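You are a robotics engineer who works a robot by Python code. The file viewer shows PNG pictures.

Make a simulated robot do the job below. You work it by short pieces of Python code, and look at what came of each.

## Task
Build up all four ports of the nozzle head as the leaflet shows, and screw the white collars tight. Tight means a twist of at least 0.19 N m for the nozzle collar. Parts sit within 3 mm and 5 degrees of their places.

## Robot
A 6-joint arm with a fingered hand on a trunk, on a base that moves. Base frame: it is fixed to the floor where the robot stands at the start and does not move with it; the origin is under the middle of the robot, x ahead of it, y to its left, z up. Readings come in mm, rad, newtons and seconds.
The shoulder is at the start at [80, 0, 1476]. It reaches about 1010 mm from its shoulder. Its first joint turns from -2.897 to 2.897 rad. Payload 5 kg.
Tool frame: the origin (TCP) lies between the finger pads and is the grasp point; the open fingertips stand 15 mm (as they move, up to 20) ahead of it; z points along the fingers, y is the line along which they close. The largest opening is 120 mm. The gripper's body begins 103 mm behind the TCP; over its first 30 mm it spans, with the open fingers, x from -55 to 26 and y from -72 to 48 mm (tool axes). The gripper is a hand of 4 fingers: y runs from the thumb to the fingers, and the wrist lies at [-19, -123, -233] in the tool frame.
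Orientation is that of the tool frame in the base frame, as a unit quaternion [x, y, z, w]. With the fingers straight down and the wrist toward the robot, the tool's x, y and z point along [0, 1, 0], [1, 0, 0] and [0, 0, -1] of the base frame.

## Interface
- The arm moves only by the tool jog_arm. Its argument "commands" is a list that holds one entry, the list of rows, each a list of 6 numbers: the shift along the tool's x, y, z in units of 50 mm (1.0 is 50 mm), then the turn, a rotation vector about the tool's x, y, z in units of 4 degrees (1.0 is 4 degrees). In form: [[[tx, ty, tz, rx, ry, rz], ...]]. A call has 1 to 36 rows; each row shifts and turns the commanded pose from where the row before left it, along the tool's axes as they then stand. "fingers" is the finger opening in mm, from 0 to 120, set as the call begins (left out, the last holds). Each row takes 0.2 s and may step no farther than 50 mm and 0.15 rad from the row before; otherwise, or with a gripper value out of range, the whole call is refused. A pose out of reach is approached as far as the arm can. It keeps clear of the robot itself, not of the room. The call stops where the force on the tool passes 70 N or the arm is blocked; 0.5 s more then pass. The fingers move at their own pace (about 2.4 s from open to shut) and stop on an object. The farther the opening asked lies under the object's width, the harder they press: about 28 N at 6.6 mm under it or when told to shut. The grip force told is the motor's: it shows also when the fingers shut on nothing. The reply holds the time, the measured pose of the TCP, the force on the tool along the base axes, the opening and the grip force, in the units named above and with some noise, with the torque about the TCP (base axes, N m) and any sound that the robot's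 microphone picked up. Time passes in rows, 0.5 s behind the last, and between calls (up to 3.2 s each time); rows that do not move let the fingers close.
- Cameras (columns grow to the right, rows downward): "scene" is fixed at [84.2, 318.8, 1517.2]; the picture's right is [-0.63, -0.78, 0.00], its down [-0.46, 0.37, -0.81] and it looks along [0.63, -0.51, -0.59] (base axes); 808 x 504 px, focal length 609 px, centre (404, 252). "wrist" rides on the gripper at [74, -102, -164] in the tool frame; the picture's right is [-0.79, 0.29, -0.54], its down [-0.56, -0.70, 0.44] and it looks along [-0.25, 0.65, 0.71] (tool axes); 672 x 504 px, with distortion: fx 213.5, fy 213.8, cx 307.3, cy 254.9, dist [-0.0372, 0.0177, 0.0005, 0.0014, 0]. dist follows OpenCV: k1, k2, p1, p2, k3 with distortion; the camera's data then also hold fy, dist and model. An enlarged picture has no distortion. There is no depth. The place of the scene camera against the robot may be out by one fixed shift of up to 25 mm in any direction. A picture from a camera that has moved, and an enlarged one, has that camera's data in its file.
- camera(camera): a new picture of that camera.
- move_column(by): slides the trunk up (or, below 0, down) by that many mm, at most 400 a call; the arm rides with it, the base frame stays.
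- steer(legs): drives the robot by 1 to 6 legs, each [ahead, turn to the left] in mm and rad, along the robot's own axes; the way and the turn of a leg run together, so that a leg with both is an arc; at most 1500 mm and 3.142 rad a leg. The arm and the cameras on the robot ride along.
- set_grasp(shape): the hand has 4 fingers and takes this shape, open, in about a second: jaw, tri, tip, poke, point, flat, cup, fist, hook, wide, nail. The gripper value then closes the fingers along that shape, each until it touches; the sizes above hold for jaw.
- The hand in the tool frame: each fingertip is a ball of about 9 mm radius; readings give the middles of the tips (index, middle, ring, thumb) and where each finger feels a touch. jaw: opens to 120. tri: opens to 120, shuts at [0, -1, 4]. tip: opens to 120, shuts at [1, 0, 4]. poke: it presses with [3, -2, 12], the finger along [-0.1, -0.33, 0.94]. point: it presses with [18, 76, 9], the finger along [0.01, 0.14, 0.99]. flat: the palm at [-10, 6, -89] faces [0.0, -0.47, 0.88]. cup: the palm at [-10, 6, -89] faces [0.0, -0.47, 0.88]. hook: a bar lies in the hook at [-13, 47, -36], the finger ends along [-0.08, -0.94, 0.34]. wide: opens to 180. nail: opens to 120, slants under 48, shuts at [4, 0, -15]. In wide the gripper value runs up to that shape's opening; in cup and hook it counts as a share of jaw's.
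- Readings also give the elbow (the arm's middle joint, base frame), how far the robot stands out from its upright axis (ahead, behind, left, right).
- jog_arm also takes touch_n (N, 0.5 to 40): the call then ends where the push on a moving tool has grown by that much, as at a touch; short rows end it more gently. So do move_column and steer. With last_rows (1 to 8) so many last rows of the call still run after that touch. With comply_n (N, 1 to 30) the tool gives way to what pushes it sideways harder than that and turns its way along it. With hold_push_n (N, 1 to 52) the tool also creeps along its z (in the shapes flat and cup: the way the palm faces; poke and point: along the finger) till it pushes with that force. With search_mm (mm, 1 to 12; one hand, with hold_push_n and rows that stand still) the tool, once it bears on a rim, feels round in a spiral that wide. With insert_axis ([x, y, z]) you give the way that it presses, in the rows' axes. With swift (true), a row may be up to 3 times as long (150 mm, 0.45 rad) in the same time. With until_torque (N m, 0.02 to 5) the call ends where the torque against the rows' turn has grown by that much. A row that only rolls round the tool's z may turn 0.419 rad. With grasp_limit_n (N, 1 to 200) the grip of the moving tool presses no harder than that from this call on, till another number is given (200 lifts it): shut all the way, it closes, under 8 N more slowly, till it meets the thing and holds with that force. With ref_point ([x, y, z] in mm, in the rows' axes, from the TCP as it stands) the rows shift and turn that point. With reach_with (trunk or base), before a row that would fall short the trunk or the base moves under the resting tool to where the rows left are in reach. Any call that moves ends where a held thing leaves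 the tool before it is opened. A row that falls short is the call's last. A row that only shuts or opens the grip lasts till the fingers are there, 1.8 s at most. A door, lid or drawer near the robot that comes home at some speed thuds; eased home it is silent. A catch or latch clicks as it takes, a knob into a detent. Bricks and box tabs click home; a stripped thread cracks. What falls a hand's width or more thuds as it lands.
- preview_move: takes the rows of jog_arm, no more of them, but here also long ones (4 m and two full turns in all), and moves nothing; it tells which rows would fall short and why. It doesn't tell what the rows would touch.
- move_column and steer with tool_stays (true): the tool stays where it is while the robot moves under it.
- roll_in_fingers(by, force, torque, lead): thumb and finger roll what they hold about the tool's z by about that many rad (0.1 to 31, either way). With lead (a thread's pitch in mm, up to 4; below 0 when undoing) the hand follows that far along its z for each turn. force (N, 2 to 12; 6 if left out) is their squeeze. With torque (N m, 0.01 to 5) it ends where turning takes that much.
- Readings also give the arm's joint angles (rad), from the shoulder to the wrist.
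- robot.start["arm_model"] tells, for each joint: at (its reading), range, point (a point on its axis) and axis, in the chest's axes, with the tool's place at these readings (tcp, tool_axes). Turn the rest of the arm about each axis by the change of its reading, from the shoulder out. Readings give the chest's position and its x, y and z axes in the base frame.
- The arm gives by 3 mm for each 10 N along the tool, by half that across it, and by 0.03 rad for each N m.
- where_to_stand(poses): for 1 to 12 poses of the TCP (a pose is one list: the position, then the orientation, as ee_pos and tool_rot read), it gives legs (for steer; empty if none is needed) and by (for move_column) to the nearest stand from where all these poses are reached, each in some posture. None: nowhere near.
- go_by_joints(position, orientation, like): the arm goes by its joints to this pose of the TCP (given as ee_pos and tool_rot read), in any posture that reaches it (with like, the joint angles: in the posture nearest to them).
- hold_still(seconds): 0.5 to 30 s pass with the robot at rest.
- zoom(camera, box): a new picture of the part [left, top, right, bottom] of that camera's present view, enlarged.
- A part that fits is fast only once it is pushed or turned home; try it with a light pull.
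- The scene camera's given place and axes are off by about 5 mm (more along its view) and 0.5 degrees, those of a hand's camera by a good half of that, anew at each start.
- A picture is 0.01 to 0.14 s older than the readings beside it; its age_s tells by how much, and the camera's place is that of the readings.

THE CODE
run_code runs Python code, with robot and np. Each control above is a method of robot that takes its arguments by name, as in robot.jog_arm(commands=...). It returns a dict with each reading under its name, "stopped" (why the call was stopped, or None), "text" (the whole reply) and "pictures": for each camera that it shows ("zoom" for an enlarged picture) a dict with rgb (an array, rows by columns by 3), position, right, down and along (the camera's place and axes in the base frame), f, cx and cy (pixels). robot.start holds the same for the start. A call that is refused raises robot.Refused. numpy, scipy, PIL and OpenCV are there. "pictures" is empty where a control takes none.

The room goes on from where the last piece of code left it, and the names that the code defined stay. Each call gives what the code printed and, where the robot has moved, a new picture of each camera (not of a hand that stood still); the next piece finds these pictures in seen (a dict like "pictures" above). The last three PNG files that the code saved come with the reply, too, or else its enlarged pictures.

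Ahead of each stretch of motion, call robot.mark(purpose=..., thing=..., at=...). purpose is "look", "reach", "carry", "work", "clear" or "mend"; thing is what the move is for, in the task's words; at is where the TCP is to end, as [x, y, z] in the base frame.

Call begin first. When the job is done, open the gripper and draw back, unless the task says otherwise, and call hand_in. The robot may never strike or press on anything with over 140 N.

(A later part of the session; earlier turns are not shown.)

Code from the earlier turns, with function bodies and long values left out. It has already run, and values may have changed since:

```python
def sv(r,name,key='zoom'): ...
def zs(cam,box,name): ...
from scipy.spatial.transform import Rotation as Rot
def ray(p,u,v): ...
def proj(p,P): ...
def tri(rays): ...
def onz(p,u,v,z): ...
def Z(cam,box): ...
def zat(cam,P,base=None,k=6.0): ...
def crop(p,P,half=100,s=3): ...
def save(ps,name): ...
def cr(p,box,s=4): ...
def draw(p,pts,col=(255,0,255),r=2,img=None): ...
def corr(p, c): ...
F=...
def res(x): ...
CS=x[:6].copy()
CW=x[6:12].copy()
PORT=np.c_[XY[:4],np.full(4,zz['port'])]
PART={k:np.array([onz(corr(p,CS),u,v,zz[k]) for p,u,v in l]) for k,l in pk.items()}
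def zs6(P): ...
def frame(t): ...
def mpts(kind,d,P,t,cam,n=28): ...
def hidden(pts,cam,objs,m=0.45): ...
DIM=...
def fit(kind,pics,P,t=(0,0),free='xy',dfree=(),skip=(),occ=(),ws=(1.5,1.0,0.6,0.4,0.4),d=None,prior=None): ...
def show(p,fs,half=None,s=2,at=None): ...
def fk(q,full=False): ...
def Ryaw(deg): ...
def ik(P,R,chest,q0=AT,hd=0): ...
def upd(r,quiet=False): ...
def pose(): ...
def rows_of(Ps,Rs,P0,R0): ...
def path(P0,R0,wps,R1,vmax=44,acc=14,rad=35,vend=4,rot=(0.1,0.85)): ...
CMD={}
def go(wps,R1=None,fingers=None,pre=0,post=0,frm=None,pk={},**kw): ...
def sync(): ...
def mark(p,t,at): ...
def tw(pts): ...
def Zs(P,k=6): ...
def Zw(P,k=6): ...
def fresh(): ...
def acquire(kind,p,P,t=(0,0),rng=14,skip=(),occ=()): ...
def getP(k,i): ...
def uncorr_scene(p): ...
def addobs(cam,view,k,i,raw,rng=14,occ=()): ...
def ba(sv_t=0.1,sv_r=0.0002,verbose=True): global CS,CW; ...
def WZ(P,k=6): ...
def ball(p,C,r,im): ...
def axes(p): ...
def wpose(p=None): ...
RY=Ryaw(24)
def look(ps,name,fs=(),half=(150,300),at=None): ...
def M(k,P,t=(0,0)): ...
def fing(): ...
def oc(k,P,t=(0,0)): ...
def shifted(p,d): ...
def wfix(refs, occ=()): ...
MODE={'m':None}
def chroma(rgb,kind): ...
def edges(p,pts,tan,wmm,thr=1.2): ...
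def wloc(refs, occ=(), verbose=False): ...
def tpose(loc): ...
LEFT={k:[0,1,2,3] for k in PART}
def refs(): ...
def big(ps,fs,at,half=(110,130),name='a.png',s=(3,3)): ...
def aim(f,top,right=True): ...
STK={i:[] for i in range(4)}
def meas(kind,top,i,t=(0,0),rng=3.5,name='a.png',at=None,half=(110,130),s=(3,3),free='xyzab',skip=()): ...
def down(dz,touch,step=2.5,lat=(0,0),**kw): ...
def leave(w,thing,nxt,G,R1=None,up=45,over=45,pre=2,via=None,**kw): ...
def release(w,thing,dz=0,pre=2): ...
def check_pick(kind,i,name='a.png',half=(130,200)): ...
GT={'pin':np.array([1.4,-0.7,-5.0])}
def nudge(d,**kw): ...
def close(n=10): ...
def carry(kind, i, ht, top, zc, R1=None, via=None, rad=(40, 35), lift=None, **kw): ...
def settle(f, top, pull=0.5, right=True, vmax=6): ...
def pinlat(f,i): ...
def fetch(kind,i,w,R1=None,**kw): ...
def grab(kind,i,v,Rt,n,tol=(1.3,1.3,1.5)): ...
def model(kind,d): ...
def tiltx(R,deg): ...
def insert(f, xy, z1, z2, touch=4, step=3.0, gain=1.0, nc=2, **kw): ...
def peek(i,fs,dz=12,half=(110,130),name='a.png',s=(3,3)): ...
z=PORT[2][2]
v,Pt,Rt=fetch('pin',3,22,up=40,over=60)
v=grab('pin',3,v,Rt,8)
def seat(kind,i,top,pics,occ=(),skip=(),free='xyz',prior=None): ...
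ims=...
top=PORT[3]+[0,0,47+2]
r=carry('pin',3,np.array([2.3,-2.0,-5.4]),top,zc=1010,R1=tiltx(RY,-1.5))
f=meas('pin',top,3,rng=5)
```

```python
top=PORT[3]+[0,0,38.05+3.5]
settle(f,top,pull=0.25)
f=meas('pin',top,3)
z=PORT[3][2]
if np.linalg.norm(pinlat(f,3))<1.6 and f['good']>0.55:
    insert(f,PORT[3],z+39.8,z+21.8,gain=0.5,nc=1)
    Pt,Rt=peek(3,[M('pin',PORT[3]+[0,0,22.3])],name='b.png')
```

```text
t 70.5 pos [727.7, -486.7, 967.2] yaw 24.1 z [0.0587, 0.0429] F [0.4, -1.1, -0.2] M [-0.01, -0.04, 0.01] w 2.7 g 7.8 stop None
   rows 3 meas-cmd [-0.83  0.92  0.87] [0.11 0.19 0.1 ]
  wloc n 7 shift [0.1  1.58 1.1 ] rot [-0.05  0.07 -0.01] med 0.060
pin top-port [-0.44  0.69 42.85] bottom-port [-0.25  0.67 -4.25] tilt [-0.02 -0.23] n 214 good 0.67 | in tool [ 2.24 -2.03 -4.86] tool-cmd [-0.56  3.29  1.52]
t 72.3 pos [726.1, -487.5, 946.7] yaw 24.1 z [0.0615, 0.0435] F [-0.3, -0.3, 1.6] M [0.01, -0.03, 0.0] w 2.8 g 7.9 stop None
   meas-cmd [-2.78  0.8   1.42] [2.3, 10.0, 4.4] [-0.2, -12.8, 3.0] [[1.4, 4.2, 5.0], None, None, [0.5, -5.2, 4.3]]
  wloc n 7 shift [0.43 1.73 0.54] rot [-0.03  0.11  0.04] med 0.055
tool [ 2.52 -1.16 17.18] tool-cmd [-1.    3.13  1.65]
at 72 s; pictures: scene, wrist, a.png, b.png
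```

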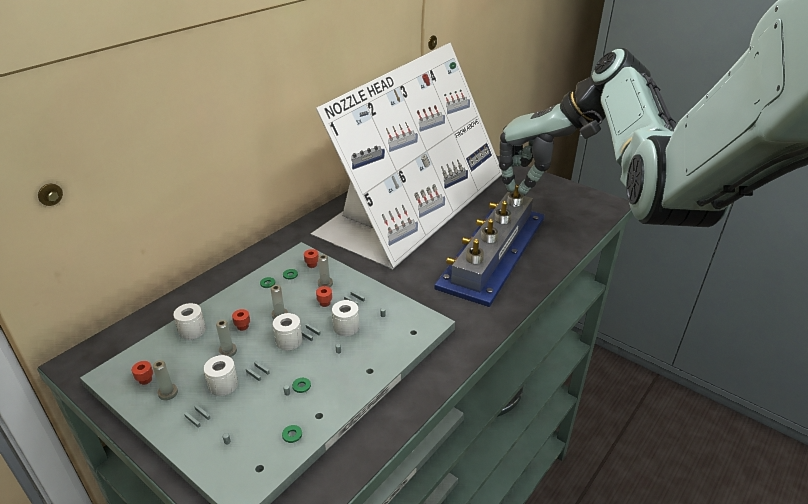

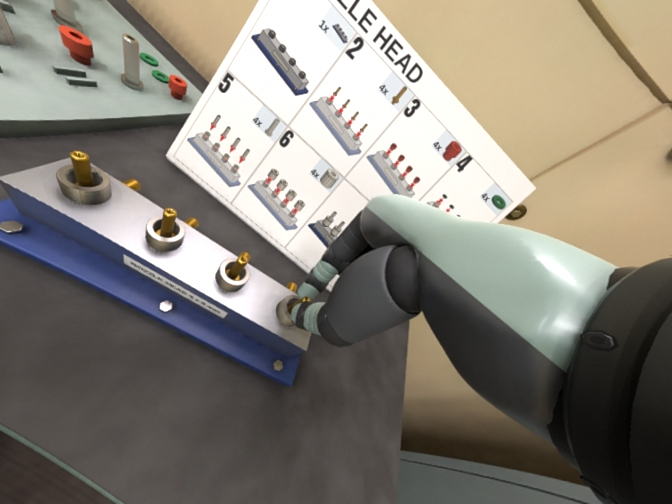

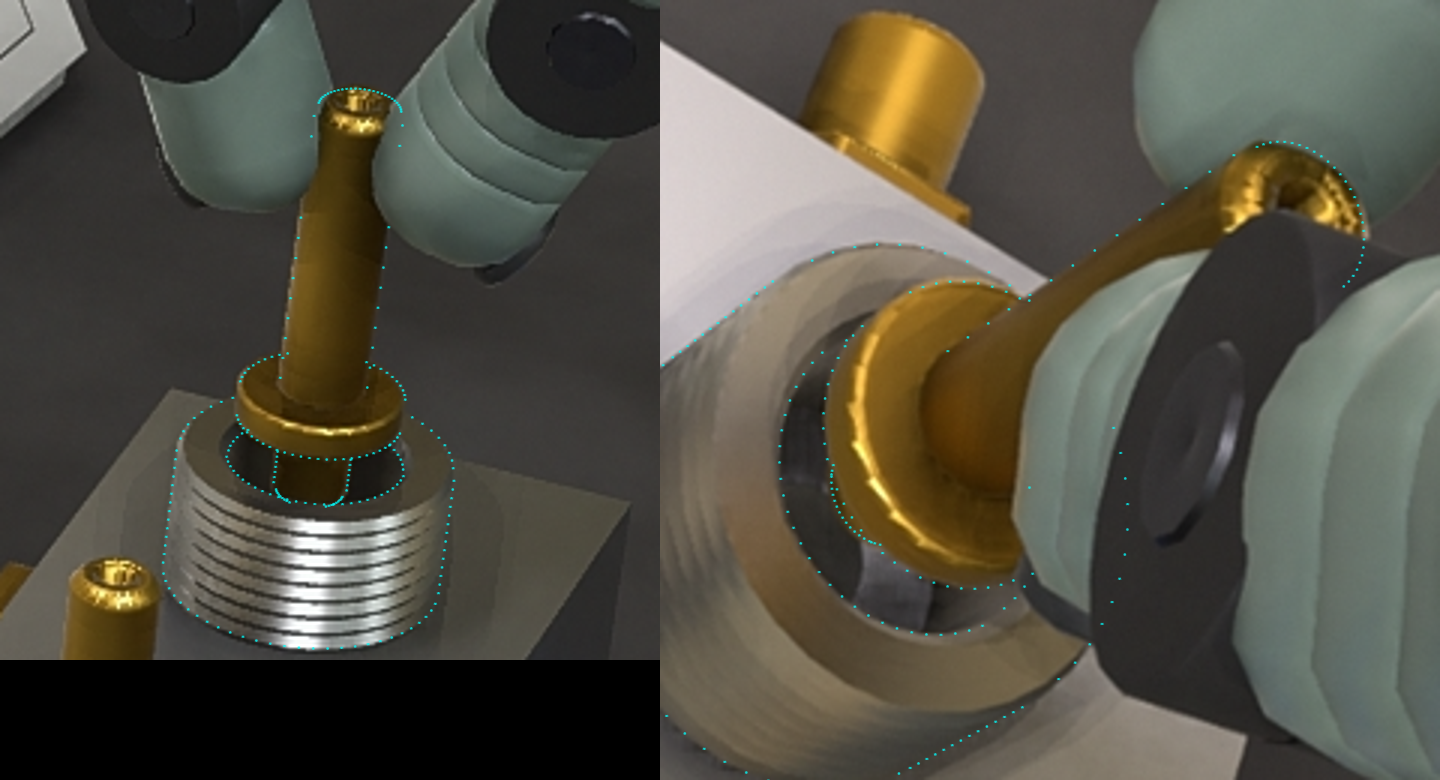

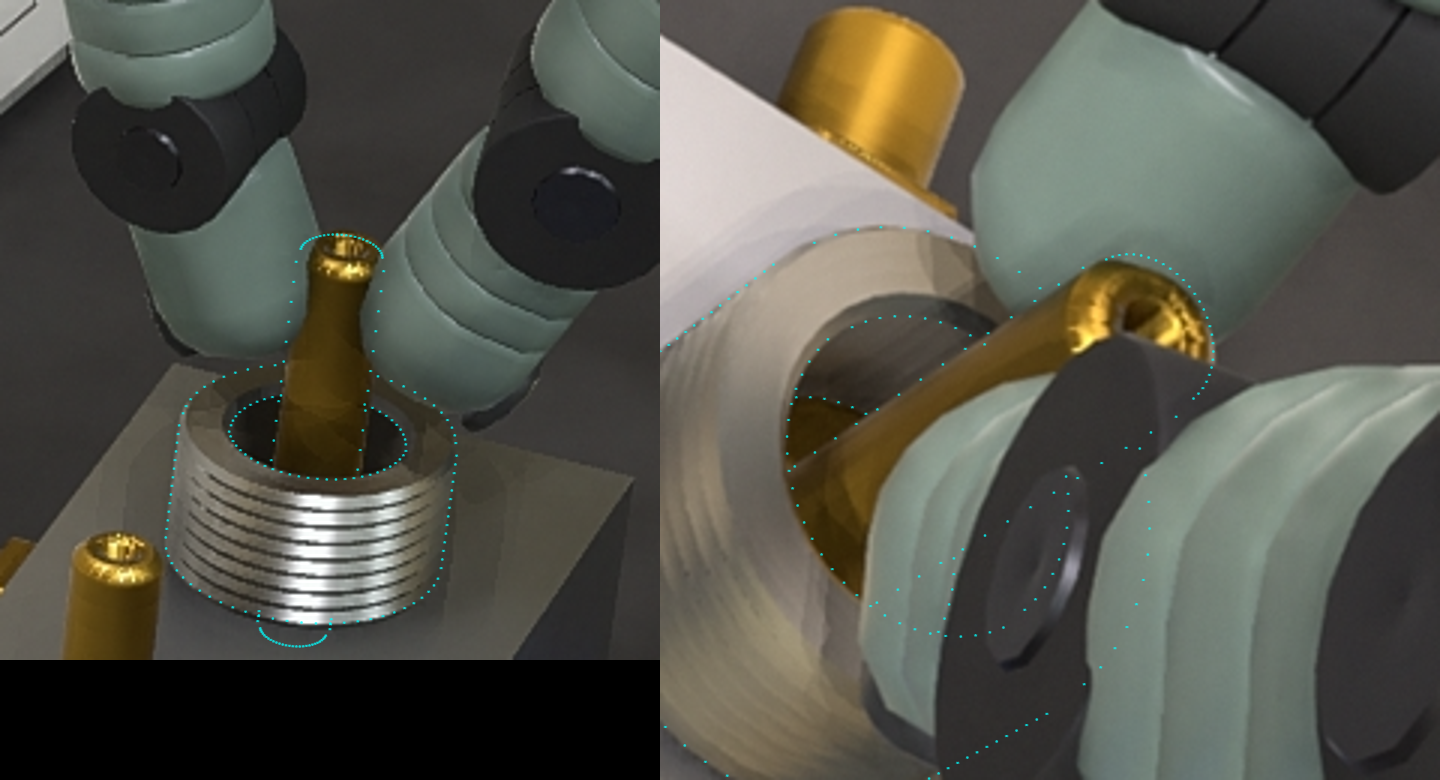

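```python
STK[3].append(('pin',PORT[3]+[0,0,22.3]))
def handballs(w,dz=0):
    h=w/2;segs=[((1.5,h+9,5),(2,h+22,-10),9.5),((2,h+22,-10),(4,h+26,-40),10),((4,h+26,-40),(8,h+18,-85),11),
      ((0,-h-10,3),(0,-h-25,-20),11.5),((0,-h-25,-20),(3,-h-33,-52),13),((3,-h-33,-65),(3,-h-28,-100),21)]
    B=[np.r_[np.array(a)*(1-u)+np.array(b)*u+[0,0,dz],r] for a,b,r in segs for u in np.linspace(0,1,6)]
    for x_,z_ in((-12,-35),(-34,-45)):
        for a,b in(((x_,-4,z_-18),(x_,12,z_)),((x_,12,z_),(x_,40,z_-7)),((x_,40,z_-7),(x_,42,-90))):B+=[np.r_[np.array(a)*(1-u)+np.array(b)*u,10] for u in np.linspace(0,1,5)]
    return np.array(B)
def clear(P,R,B,objs):
    W=B[:,:3]@R.T+P;m=(99,'')
    for k,Pk in objs:
        for ri,ro,z0,z1 in model(k,DIM[k])[0]:
            dr=np.hypot(*(W[:,:2]-Pk[:2]).T)-ro;dz=W[:,2]-(Pk[2]+z1);d=np.hypot(np.maximum(dr,0),np.maximum(dz,0))-B[:,3]
            if d.min()<m[0]:m=(d.min(),k)
    return m
GT['red']=np.array([1.8,-1.0,-2.2]);GT['noz']=np.array([2.0,-1.0,-8.]);GT['white']=np.array([1.6,-1.0,-5.]);GT['green']=np.array([4.0,-1.0,-15.])
gone=set()
for kind,w,dz in(('red',40,0),('green',36,-16),('noz',30,0),('white',54,0)):
    for i in range(4):
        objs=[(k,PART[k][j]) for k in PART for j in LEFT[k] if k not in gone and (k,j)!=(kind,i)]
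        print(kind,i,PART[kind][i],' '.join('%d:%.0f'%(y,clear(PART[kind][i]-Ryaw(y)@GT[kind],Ryaw(y),handballs(w,dz),objs)[0]) for y in(-45,-30,-15,0,12,24,36,48,60,75)))
    gone.add(kind)
```

```text
red 0 [833.59 -98.21 907.83] -45:11 -30:0 -15:-9 0:-6 12:3 24:13 36:18 48:13 60:9 75:6
red 1 [734.37 -60.77 907.83] -45:-9 -30:-10 -15:-5 0:-6 12:-2 24:4 36:3 48:4 60:8 75:9
red 2 [765.64  66.18 907.83] -45:-13 -30:-2 -15:10 0:14 12:8 24:5 36:6 48:3 60:-2 75:-10
red 3 [751.55 219.37 907.83] -45:17 -30:13 -15:4 0:-7 12:-13 24:-13 36:-7 48:2 60:11 75:18
green 0 [832.83 -55.01 885.8 ] -45:11 -30:18 -15:19 0:7 12:-1 24:-5 36:-4 48:1 60:-2 75:-8
green 1 [836.34 -14.23 885.8 ] -45:7 -30:12 -15:10 0:15 12:14 24:9 36:3 48:-3 60:-8 75:-10
green 2 [609.32  57.24 885.8 ] -45:20 -30:19 -15:18 0:17 12:9 24:7 36:10 48:17 60:23 75:26
green 3 [547.51 107.97 885.8 ] -45:19 -30:19 -15:24 0:29 12:29 24:30 36:31 48:33 60:37 75:44
noz 0 [775.84 -87.91 938.02] -45:52 -30:50 -15:49 0:52 12:56 24:62 36:69 48:66 60:58 75:50
noz 1 [753.7    9.34 938.02] -45:10 -30:7 -15:7 0:9 12:13 24:17 36:21 48:26 60:31 75:36
noz 2 [731.69 106.66 938.02] -45:10 -30:10 -15:12 0:16 12:19 24:19 36:21 48:26 60:29 75:30
noz 3 [709.46 203.99 938.02] -45:39 -30:45 -15:39 0:33 12:28 24:24 36:20 48:17 60:17 75:18
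white 0 [667.76 -56.14 919.71] -45:49 -30:59 -15:64 0:55 12:46 24:35 36:25 48:17 60:11 75:9
white 1 [695.94  26.76 919.71] -45:40 -30:41 -15:44 0:49 12:43 24:33 36:24 48:16 60:11 75:10
white 2 [805.74 129.39 919.71] -45:64 -30:54 -15:49 0:48 12:52 24:58 36:67 48:69 60:72 75:80
white 3 [676.91 139.56 919.71] -45:50 -30:53 -15:51 0:50 12:53 24:60 36:63 48:59 60:50 75:40
at 72 s; pictures: none, as the robot has not moved
```

```python
LF=np.array([tri([ray(corr(f_[1][0],CS),*f_[1][1]),ray(corr(f_[2][0],CW),*f_[2][1])])[0] for f_ in F[-4:]]);print(LF)
LFP=np.array([LF[2]+(LF[3]-LF[2])*a_+(LF[0]-LF[2])*b_ for a_ in np.linspace(0,1,60) for b_ in np.linspace(0,1,45)])
from scipy.spatial import cKDTree
LFT=cKDTree(LFP)
BODY=np.array([[x_,y_,z_,18] for x_ in(-42,-15,11) for y_,z_ in((32,-95),(20,-125),(-10,-120),(-20,-150),(-50,-125),(-60,-160))]+[[-19,-75,-175,48],[-19,-123,-233,60],[74,-102,-164,35]])
def room(Ps,Rs,w,held=None,dz=0,excl=()):
    B=np.vstack([handballs(w,dz),BODY]);objs=[(k,PART[k][j]) for k in PART for j in LEFT[k] if (k,j) not in excl]+[('port',PORT[j]) for j in range(4) if ('port',j) not in excl]+[e[:2] for j in range(4) for e in STK[j] if ('port',j) not in excl]
    PP=[];RR=[]
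    for j in range(len(Ps)-1):
        for u in(0,.33,.66):PP.append(Ps[j]*(1-u)+Ps[j+1]*u);RR.append(Rs[j])
    PP.append(Ps[-1]);RR.append(Rs[-1]);ml=(999,);mo=(999,);mh=(999,)
    for P,R in zip(PP,RR):
        d=(LFT.query(B[:,:3]@R.T+P)[0]-B[:,3]).min()
        if d<ml[0]:ml=(round(d),P.round())
        d,k=clear(P,R,B,objs)
        if d<mo[0]:mo=(round(d),k,P.round())
        if held is not None:
            d,k=clear(P,R,held,objs)
            if d<mh[0]:mh=(round(d),k,P.round())
    print('  room: leaflet',ml,'parts',mo,'held',mh);return min(ml[0]-10,mo[0],mh[0])
def plan_leave(G,R1,up=45,over=45,via=None):
    P0=CMD['P'].copy();wps=[np.r_[P0[:2],P0[2]+up]]+([] if via is None else via)+[np.r_[G[:2],G[2]+over],G]
    Ps,Rs=path(P0,CMD['R'],wps,R1,acc=11,vmax=44,rad=[min(up*0.55,35)]+[80]*(len(wps)-3)+[min(over*0.55,40)],vend=3);return [P0]+Ps,[CMD['R']]+Rs
def run(Ps,Rs,post=1,**kw):
    rows=rows_of(Ps[1:],Rs[1:],Ps[0],Rs[0])+[[0.]*6]*post
    r=upd(robot.jog_arm(commands=[rows],**kw));CMD['P'],CMD['R']=Ps[-1],Rs[-1];print('   rows',len(rows),'meas-cmd',pose()[0]-CMD['P'])
    if r['stopped']:print(r['text'])
    return r
R1=Ryaw(32);G=PART['red'][0]-R1@GT['red']-[1,1.2,0]
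Ps,Rs=plan_leave(G,R1,up=45,over=80,via=[[690,-240,1000],[750,-110,1000]])
room(Ps,Rs,42,excl=[('red',0),('port',3)])
print(robot.preview_move(commands=[rows_of(Ps[1:],Rs[1:],Ps[0],Rs[0])])['text'])
```

```text
[[ 897.47 -170.56 1128.59]
 [1017.69 -570.72 1128.58]
 [ 754.45 -213.4   869.35]
 [ 879.51 -617.08  867.46]]
  room: leaflet (18, array([ 834., -100.,  906.])) parts (20, 'noz', array([ 834., -100.,  906.])) held (999,)
every row is in reach
fingertips at the last pose, as now bent (base frame): [[840.0, -91.0, 900.0], [837.0, -110.0, 974.0], [847.0, -130.0, 982.0], [822.0, -106.0, 902.0]]
at 72 s; pictures: scene, wrist
```

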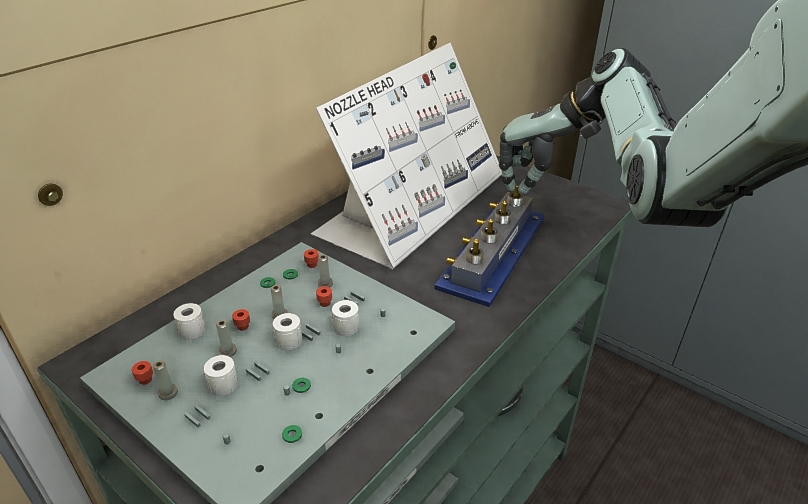

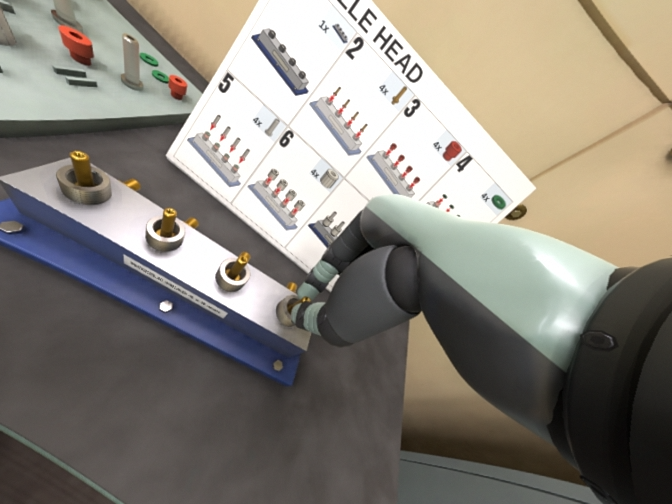

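```python
release(22,'brass pin')
mark('reach','red sleeve',G);run(Ps,Rs,fingers=42)
v,Pt,Rt=check_pick('red',0,half=(150,240))
```

```text
t 74.0 pos [726.4, -487.0, 946.4] yaw 24.0 z [0.0577, 0.0412] F [0.4, 0.6, 0.7] M [-0.01, 0.0, -0.01] w 22.4 g 0.0 stop None
t 78.0 pos [832.5, -99.7, 905.5] yaw 32.1 z [-0.0018, 0.001] F [0.1, -0.3, -0.5] M [0.04, -0.01, -0.01] w 40.4 g 0.0 stop None
   rows 19 meas-cmd [-1.89  0.71 -0.13]
  wloc n 10 shift [-0.65  0.32  0.9 ] rot [-0.05  0.04  0.03] med 0.067
red 0 top in tool [ 0.86  0.33 -1.4 ] tool-cmd [-0.63  1.3   0.8 ] tips [-0.3, 29.8, 5.1] [0.3, -31.0, 2.8]
at 78 s; pictures: scene, wrist, a.png
```

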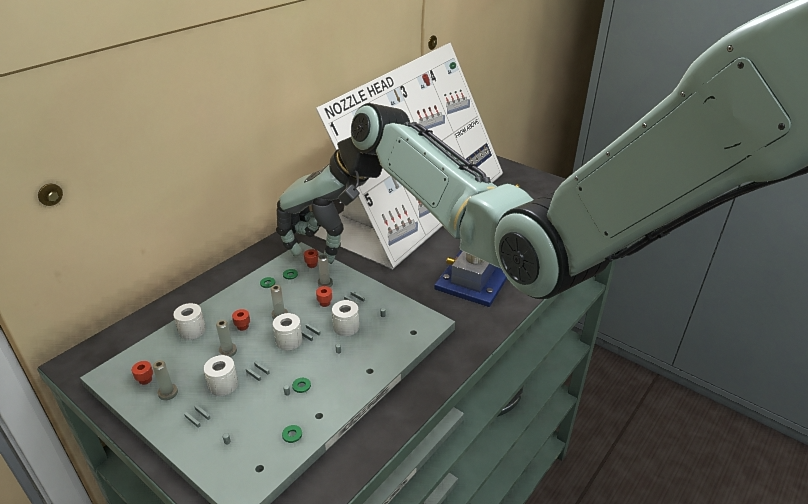

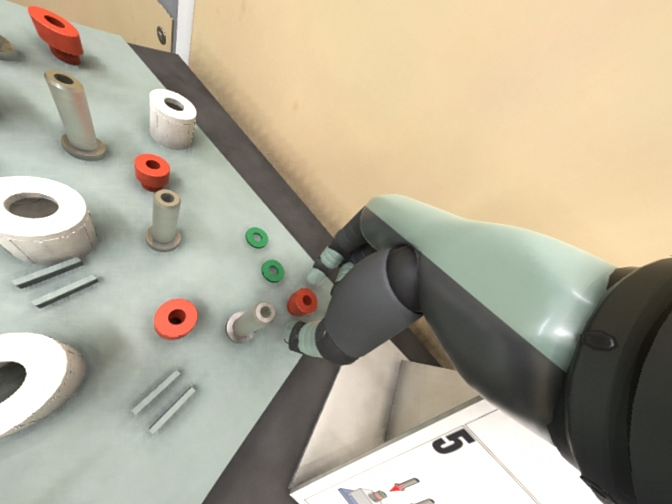

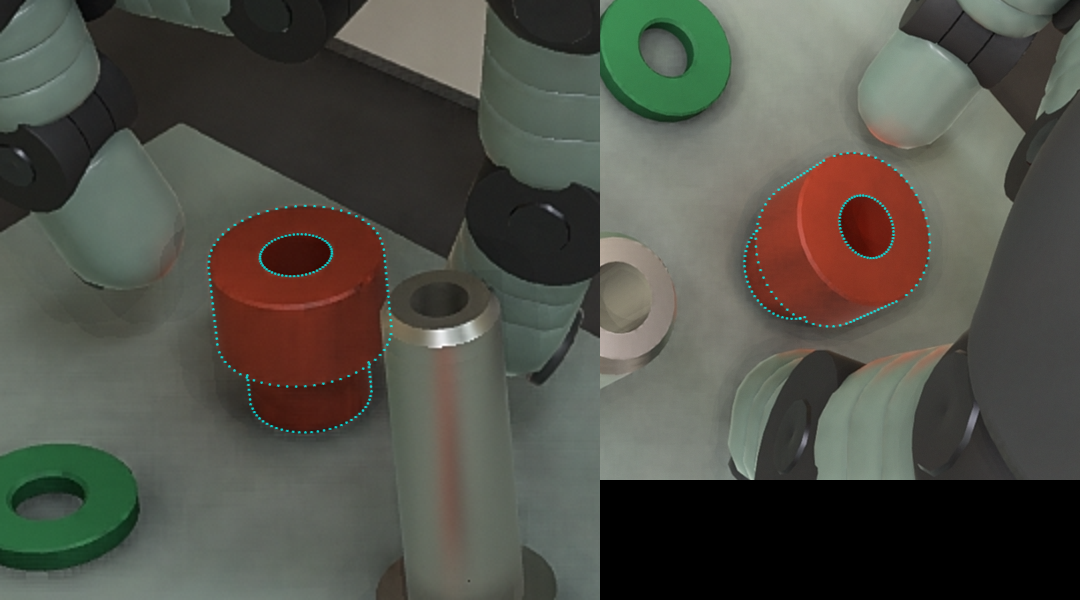

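```python
GT['red']=np.array([1.4,-1.2,-2.8])
v=grab('red',0,v,Rt,8,tol=(1.3,0.9,1.2))
C=PART['red'][0]+[0,0,-8];fresh();big([Zs(C),Zw(C)],[M('red',PART['red'][0])],C,half=(150,170),s=(2,2),name='b.png');
```

```text
t 78.4 pos [835.0, -98.6, 904.6] yaw 32.1 z [-0.0018, 0.001] F [-0.2, 0.2, 0.8] M [0.03, 0.03, -0.01] w 40.4 g 0.1 stop None
  wloc n 10 shift [-0.57 -0.15 -0.11] rot [-0.06 -0.03 -0.04] med 0.070
red 0 top in tool [ 0.7  -0.39 -2.95] tool-cmd [-1.45  1.52  0.44] tips [-0.3, 29.8, 5.1] [0.3, -31.0, 2.8]
t 80.1 pos [835.1, -98.6, 904.5] yaw 32.1 z [-0.0018, 0.001] F [0.0, -0.5, -0.5] M [-0.01, 0.02, -0.03] w 19.7 g 8.0 stop None
    [2.5, 15.5, 6.0] [-0.2, -20.8, 2.8] [[1.4, 9.9, 5.1], None, None, [0.6, -13.1, 2.1]] [0.0, 0.18, -0.04]
at 80 s; pictures: scene, wrist, a.png, b.png
```

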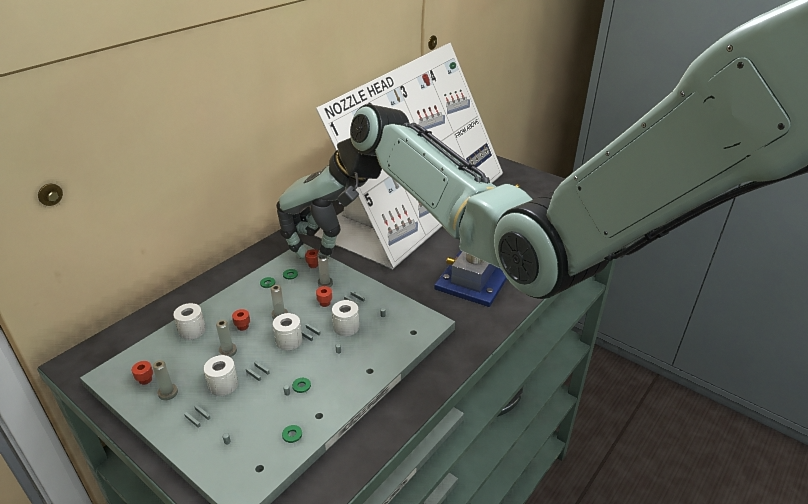

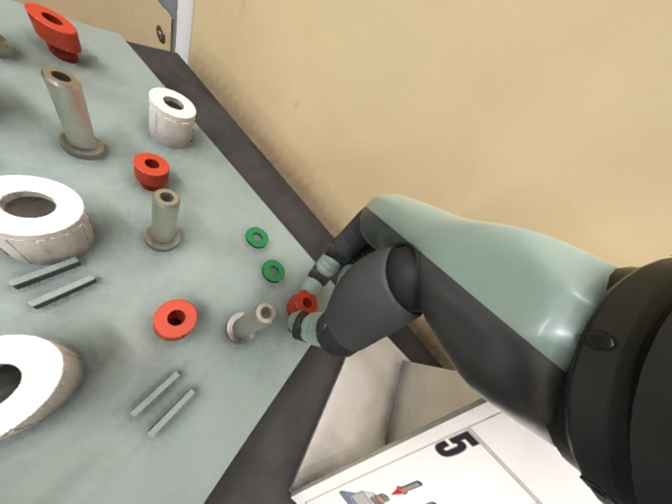

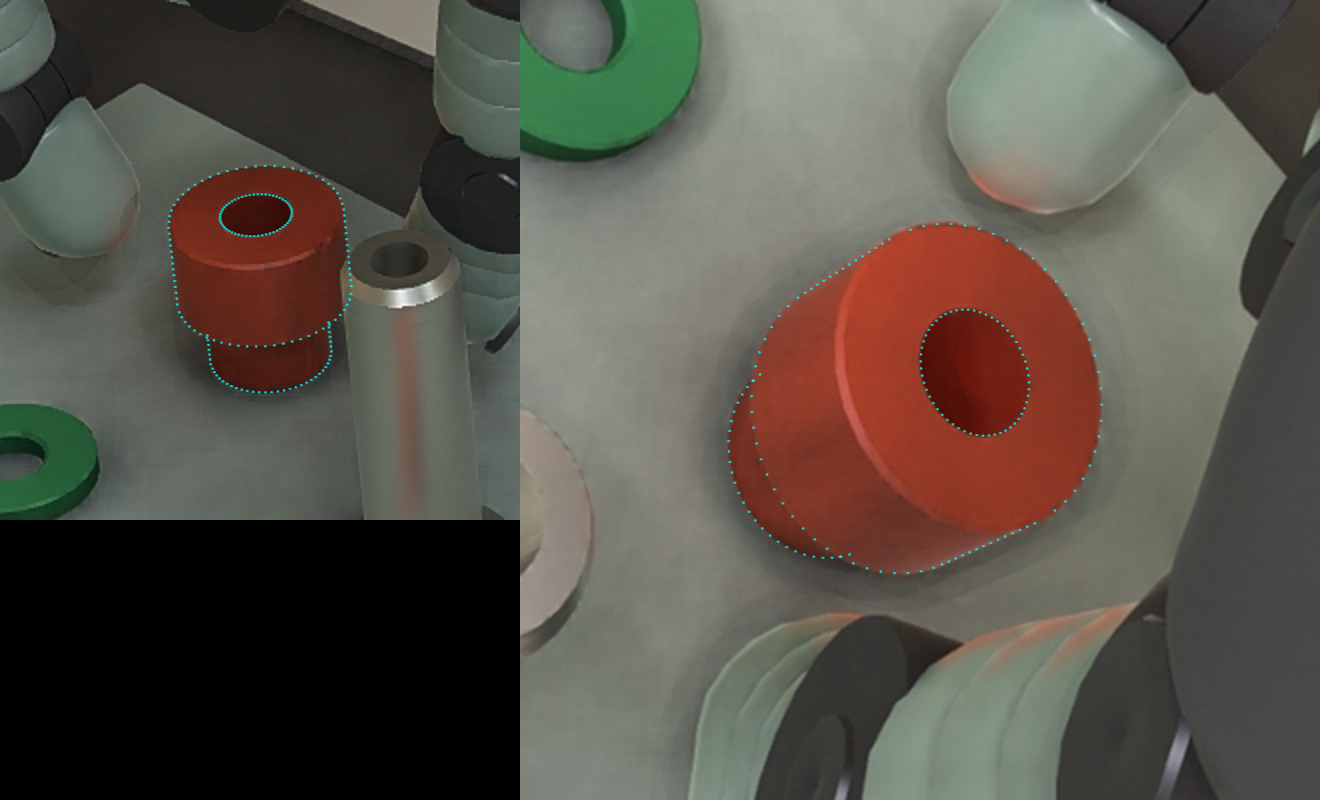

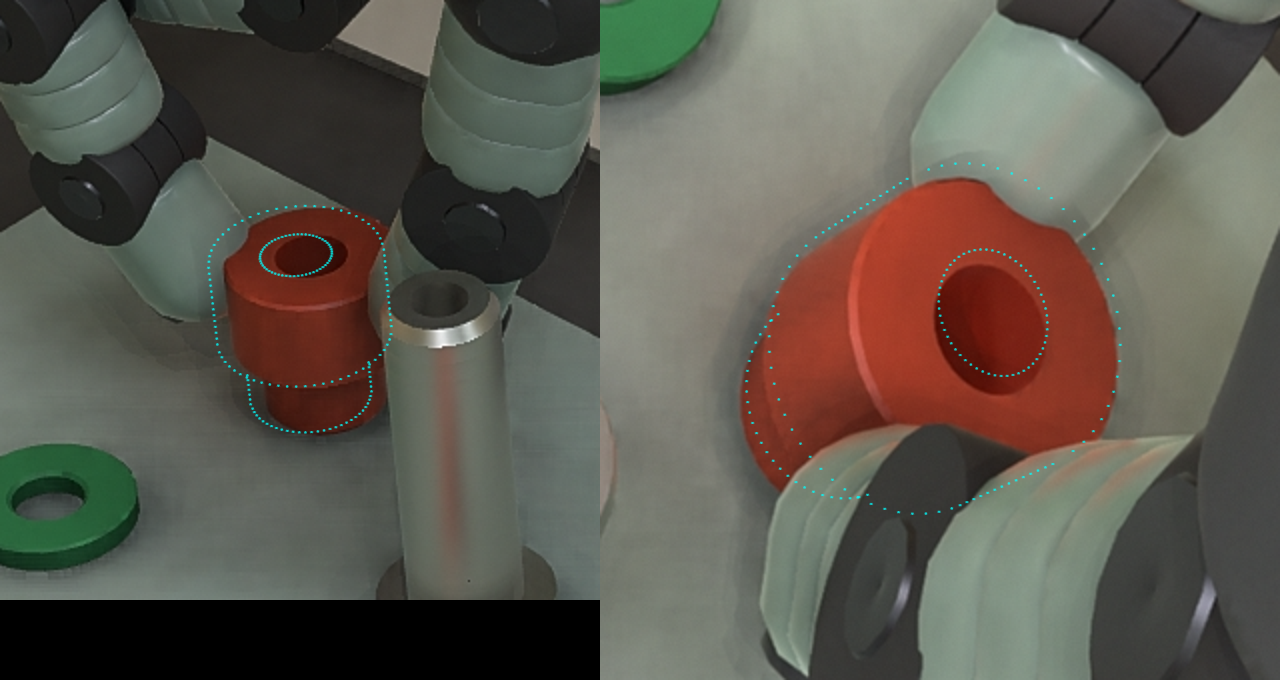

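```python
def heldballs(kind,ht):
    B=[]
    for ri,ro,z0,z1 in model(kind,DIM[kind])[0]:
        for a_ in np.linspace(0,6.28,8,endpoint=False):B.append([ht[0]+(ro-1)*np.cos(a_),ht[1]+(ro-1)*np.sin(a_),ht[2]-z0-1,1])
    return np.array(B)
POFF=[np.array(o) for o in([0.5,1.0,0.2],[0.4,1.9,0.1],[0.3,2.1,0.1],[-0.5,2.9,0.6])]
def plan_carry(i,ht,top,zc,R1=None,via=None,rad=(35,30),lift=None,rot=(0.12,0.85)):
    R1=RY if R1 is None else R1;P0=CMD['P'].copy();H=np.array(top)-R1@ht-POFF[i]
    wps=[np.r_[P0[:2],zc if lift is None else lift]]+([] if via is None else via)+[np.r_[H[:2],max(zc,H[2]+12)],H]
    Ps,Rs=path(P0,CMD['R'],wps,R1,acc=9,vmax=42,rad=[rad[0]]+[70]*(len(wps)-3)+[rad[1]],vend=3,rot=rot);return [P0]+Ps,[CMD['R']]+Rs
ht=np.array([1.4,-2.8,-3.0]);top=PORT[0]+[0,0,22.3+25.3+4.5]
Ps,Rs=plan_carry(0,ht,top,1000,via=[[745,-115,1000]],lift=995)
if room(Ps,Rs,22,held=heldballs('red',ht),excl=[('port',0)])>3:
    mark('carry','red sleeve',Ps[-1]);r=run(Ps,Rs);print(r['fingertips'],r.get('touch'))
    f=meas('red',top,0,rng=5,half=(130,150),s=(3,3))
```

```text
room: leaflet (18, array([ 836., -100.,  906.])) parts (20, 'green', array([ 836., -100.,  904.])) held (23, 'green', array([ 836., -100.,  904.]))
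t 83.8 pos [642.2, -295.3, 979.4] yaw 24.1 z [-0.0055, -0.0012] F [0.0, -0.6, -0.3] M [-0.03, 0.02, 0.01] w 19.3 g 8.2 stop None
   rows 16 meas-cmd [-3.34  3.72  0.76]
[[2.5, 15.5, 6.0], [-10.9, -3.1, -68.4], [-32.8, -5.1, -78.4], [-0.2, -20.8, 2.8]] [[1.0, 9.3, 5.5], None, None, [0.4, -12.9, 4.0]]
  wloc n 8 shift [0.41 0.96 0.11] rot [ 0.15 -0.04 -0.1 ] med 0.053
red top-port [-2.68  2.   52.54] bottom-port [-3.17  1.79 27.28] tilt [-0.47  1.11] n 269 good 0.96 | in tool [ 1.03 -3.17 -3.57] tool-cmd [-2.01  3.49  0.07]
at 84 s; pictures: scene, wrist, a.png
```

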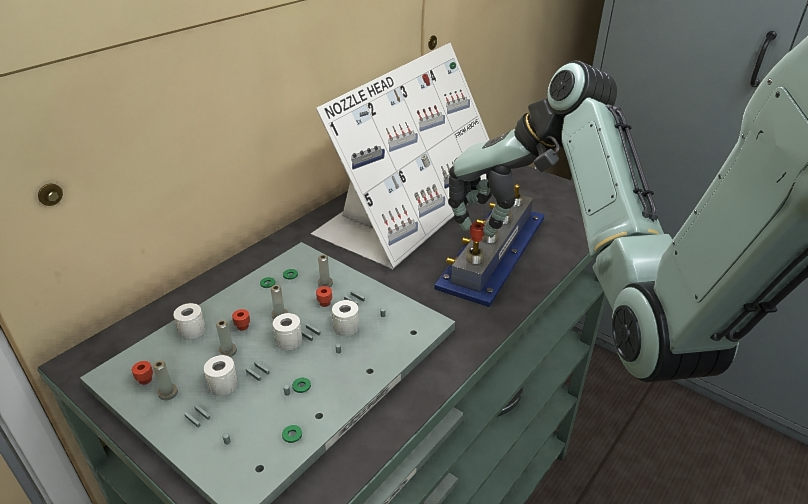

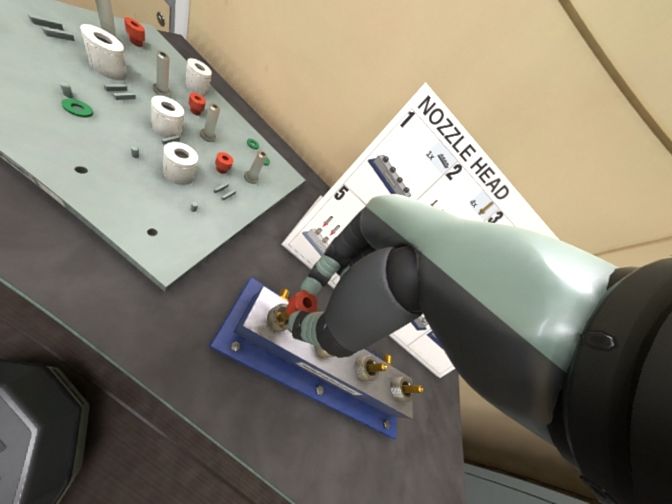

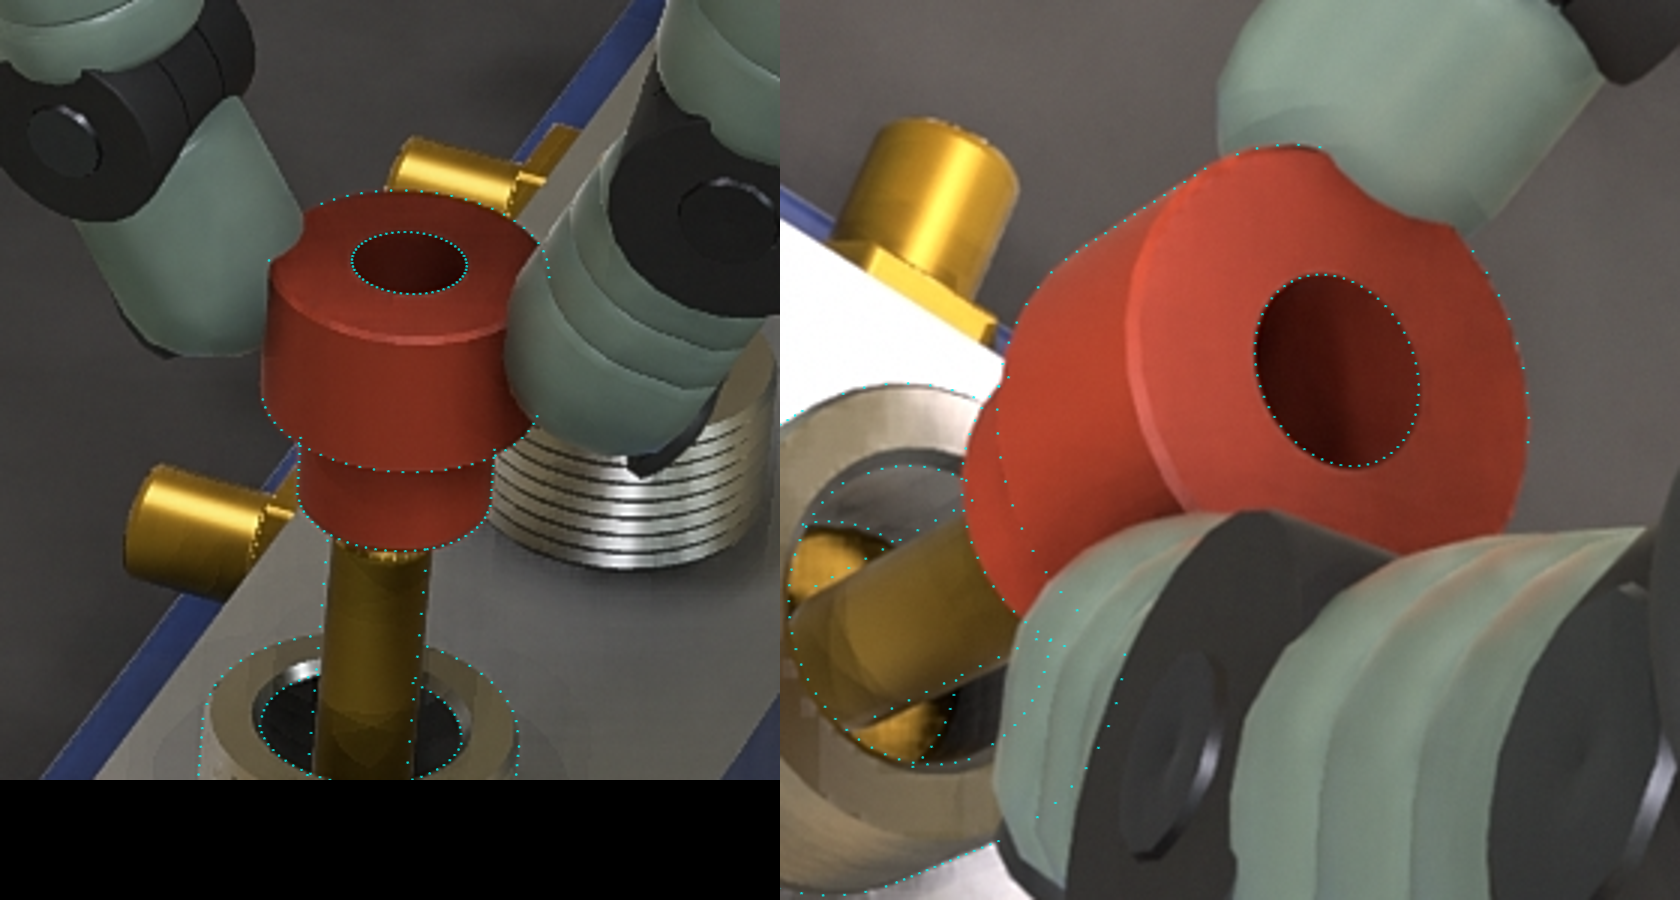

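```python
def pinxy(f,i,skip=(2,3,4,5)):
    oo=[oc(f['kind'],f['P'],f['t'])]+fing()+[oc(*e) for e in STK[i][1:]]
    g=seat('pin',i,STK[i][0][1],list(f['pics']),occ=oo,skip=skip,free='xy',prior=np.r_[.3,.3,.02,np.ones(8)])
    if g['good']>0.5 and g['n']>20 and np.linalg.norm((g['P']-PORT[i])[:2])<1.2:STK[i][0]=('pin',g['P'])
    return STK[i][0][1]
def bot(f):
    L=-min(a_[2] for a_ in model(f['kind'],DIM[f['kind']])[0]);return f['P']+frame(f['t'])@[0,0,-L]
OFFLOG=[]
def put_red(f,i):
    z=PORT[i][2];OFFLOG.append((i,f['Pt']-CMD['P']));xy=PORT[i]+0.7*(pinxy(f,i)-PORT[i])
    if np.linalg.norm((bot(f)-xy)[:2])>1.2:
        top=np.r_[xy[:2],z+22.3+25.3+2];settle(f,top,pull=0.15);f=meas('red',top,i,half=(130,150),s=(2,2))
    if np.linalg.norm((bot(f)-xy)[:2])<1.3 and f['good']>0.7:
        r=insert(f,xy,z+22.3+25.3+0.8,z+13.2,step=3.5,nc=1 if f['P'][2]<z+50.5 else 2,touch=5)
        top=np.r_[xy[:2],z+14.2+max(0,pose()[0][2]-CMD['P'][2]-1.5)];return meas('red',top,i,half=(130,150),s=(2,2),name='b.png',skip=(4,5))
    print('not inserted');return f
f=put_red(f,0)
```

```text
port 0 pin [-0.14 -0.48 22.3 ] [0. 0.] 42 0.86
t 84.6 pos [646.8, -298.3, 976.2] yaw 24.1 z [0.0116, 0.0068] F [-0.2, 1.1, 0.2] M [0.04, 0.02, 0.0] w 19.3 g 8.5 stop None
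   rows 2 meas-cmd [-0.96  2.7   0.42] [-0.08  0.44  0.08]
  wloc n 8 shift [-0.12  0.64  0.47] rot [ 0.05 -0.07  0.04] med 0.066
red top-port [ 0.53  0.01 49.02] bottom-port [ 0.48  0.   23.76] tilt [-0.01  0.11] n 267 good 0.97 | in tool [ 1.04 -3.2  -3.58] tool-cmd [-0.93  3.51 -0.55]
t 87.4 pos [645.5, -300.6, 949.2] yaw 24.1 z [0.0215, 0.0075] F [-0.2, 0.9, 0.2] M [0.01, 0.0, -0.01] w 19.4 g 7.7 stop stopped in row 11: the force on the tool changed by as much as was asked; the commanded pose now lies on the row's line, as far along as the tool got
   meas-cmd [-1.64  0.73  9.23] [2.5, 15.5, 6.0] [1.4, -21.6, 2.2] [[0.5, 10.5, 5.4], None, None, [1.4, -13.5, 3.1]]
clock: 87.4
ee_pos: [645.5, -300.6, 949.2]
tool_rot: [0.544, 0.839, 0.009, 0.007]
contact_force: [-0.2, 0.9, 0.2]
moment: [0.01, 0.0, -0.01]
width: 19.4
gripper_force: 7.7
shape: tip
fingertips: [[2.5, 15.5, 6.0], [-10.9, -3.1, -68.4], [-32.8, -5.1, -78.4], [1.4, -21.6, 2.2]]
touch: [[0.5, 10.5, 5.4], -, -, [1.4, -13.5, 3.1]]
joint angles: [0.618, 0.176, 0.0, 1.801, 0.541, -1.564, -0.869]
elbow: [261.3, -192.8, 1080.1]
joints allow a turn about the tool's z of: [2.269, -0.873]
trunk travel left (down, up): [-755.0, 85.0]
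robot x, y, heading: [88.1, -140.0, 0.061]
stands out: [607.0, 296.0, 338.0, 338.0]
chest position: [86.6, -141.3, 1474.8]
chest axes: [[0.9983, 0.0578, 0.0], [-0.0578, 0.9983, 0.0001], [0.0, -0.0001, 1.0]]
stopped in row 11: the force on the tool changed by as much as was asked; the commanded pose now lies on the row's line, as far along as the tool got
  wloc n 8 shift [-0.33  0.41  0.67] rot [-0.13 -0.08  0.09] med 0.059
red top-port [ 0.51 -0.93 23.57] bottom-port [ 0.27 -0.12 -1.68] tilt [1.85 0.56] n 209 good 0.97 | in tool [ 1.09 -3.19 -3.45] tool-cmd [-0.28  2.86  9.98]
at 87 s; pictures: scene, wrist, a.png, b.png
```

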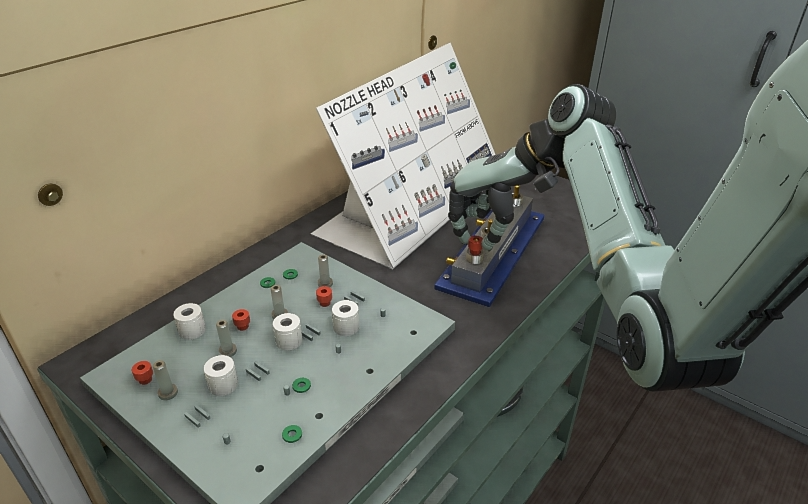

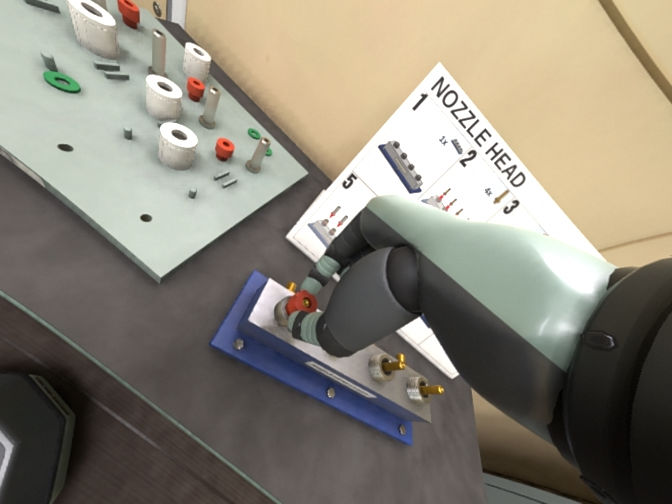

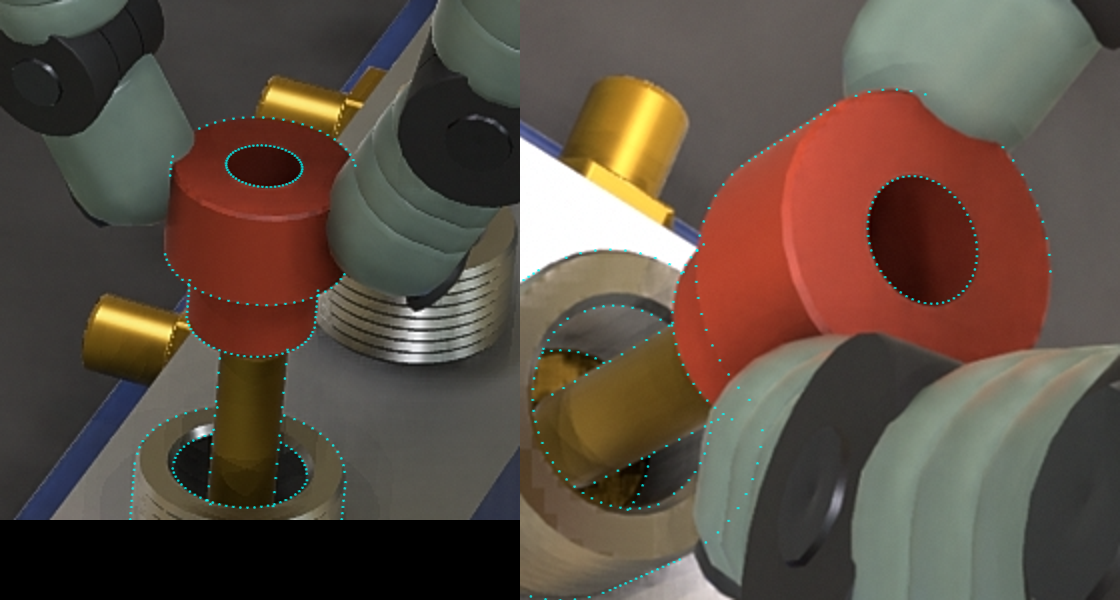

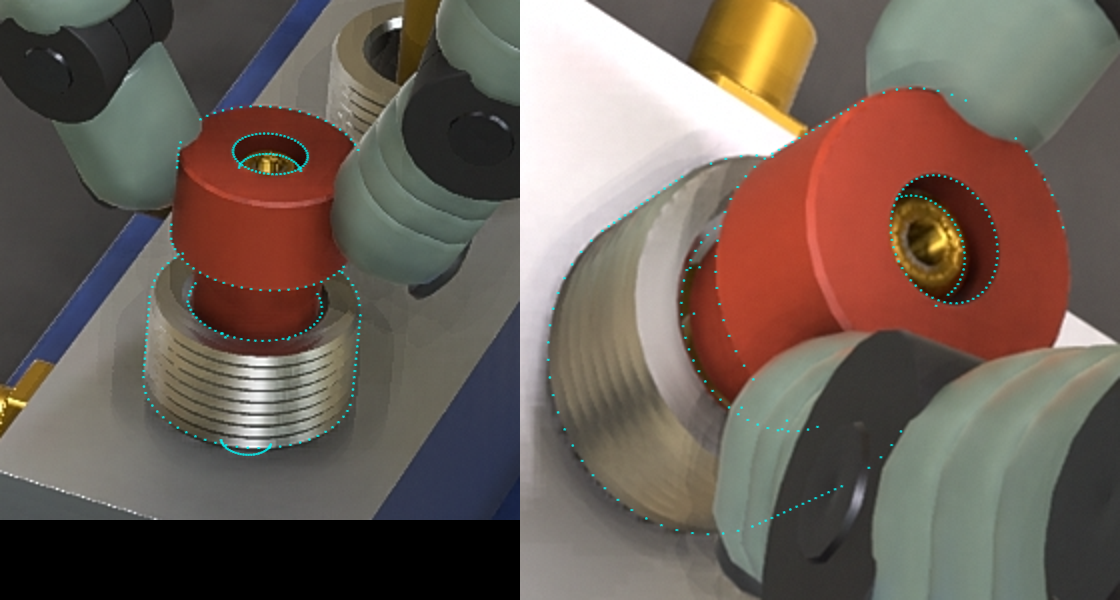

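```python
CMD['P'][2]=f['Pt'][2]
r=down(f['P'][2]-PORT[0][2]-13.2,6,step=2.2,lat=-(f['P']-PORT[0])[:2]*0.8);print(r['stopped'])
f=meas('red',PORT[0]+[0,0,14.2+max(0,pose()[0][2]-CMD['P'][2]-1.5)],0,half=(130,150),s=(2,2),skip=(4,5))
```

```text
t 89.3 pos [645.8, -299.6, 940.8] yaw 24.2 z [0.0215, 0.0075] F [-0.6, 2.5, 0.5] M [0.0, 0.01, 0.01] w 19.4 g 8.0 stop None
   went [-1.34  1.73 -9.15] [2.5, 15.5, 6.0] [1.4, -21.6, 2.2] [[0.5, 9.7, 5.2], None, None, [1.4, -13.2, 3.7]]
None
  wloc n 7 shift [-0.51  0.4   0.93] rot [-0.01  0.04  0.01] med 0.055
red top-port [ 0.77 -0.69 14.64] bottom-port [  0.43   0.39 -10.6 ] tilt [2.45 0.78] n 167 good 0.89 | in tool [ 1.28 -3.14 -3.63] tool-cmd [0.43 2.16 1.26]
at 89 s; pictures: scene, wrist, a.png
```

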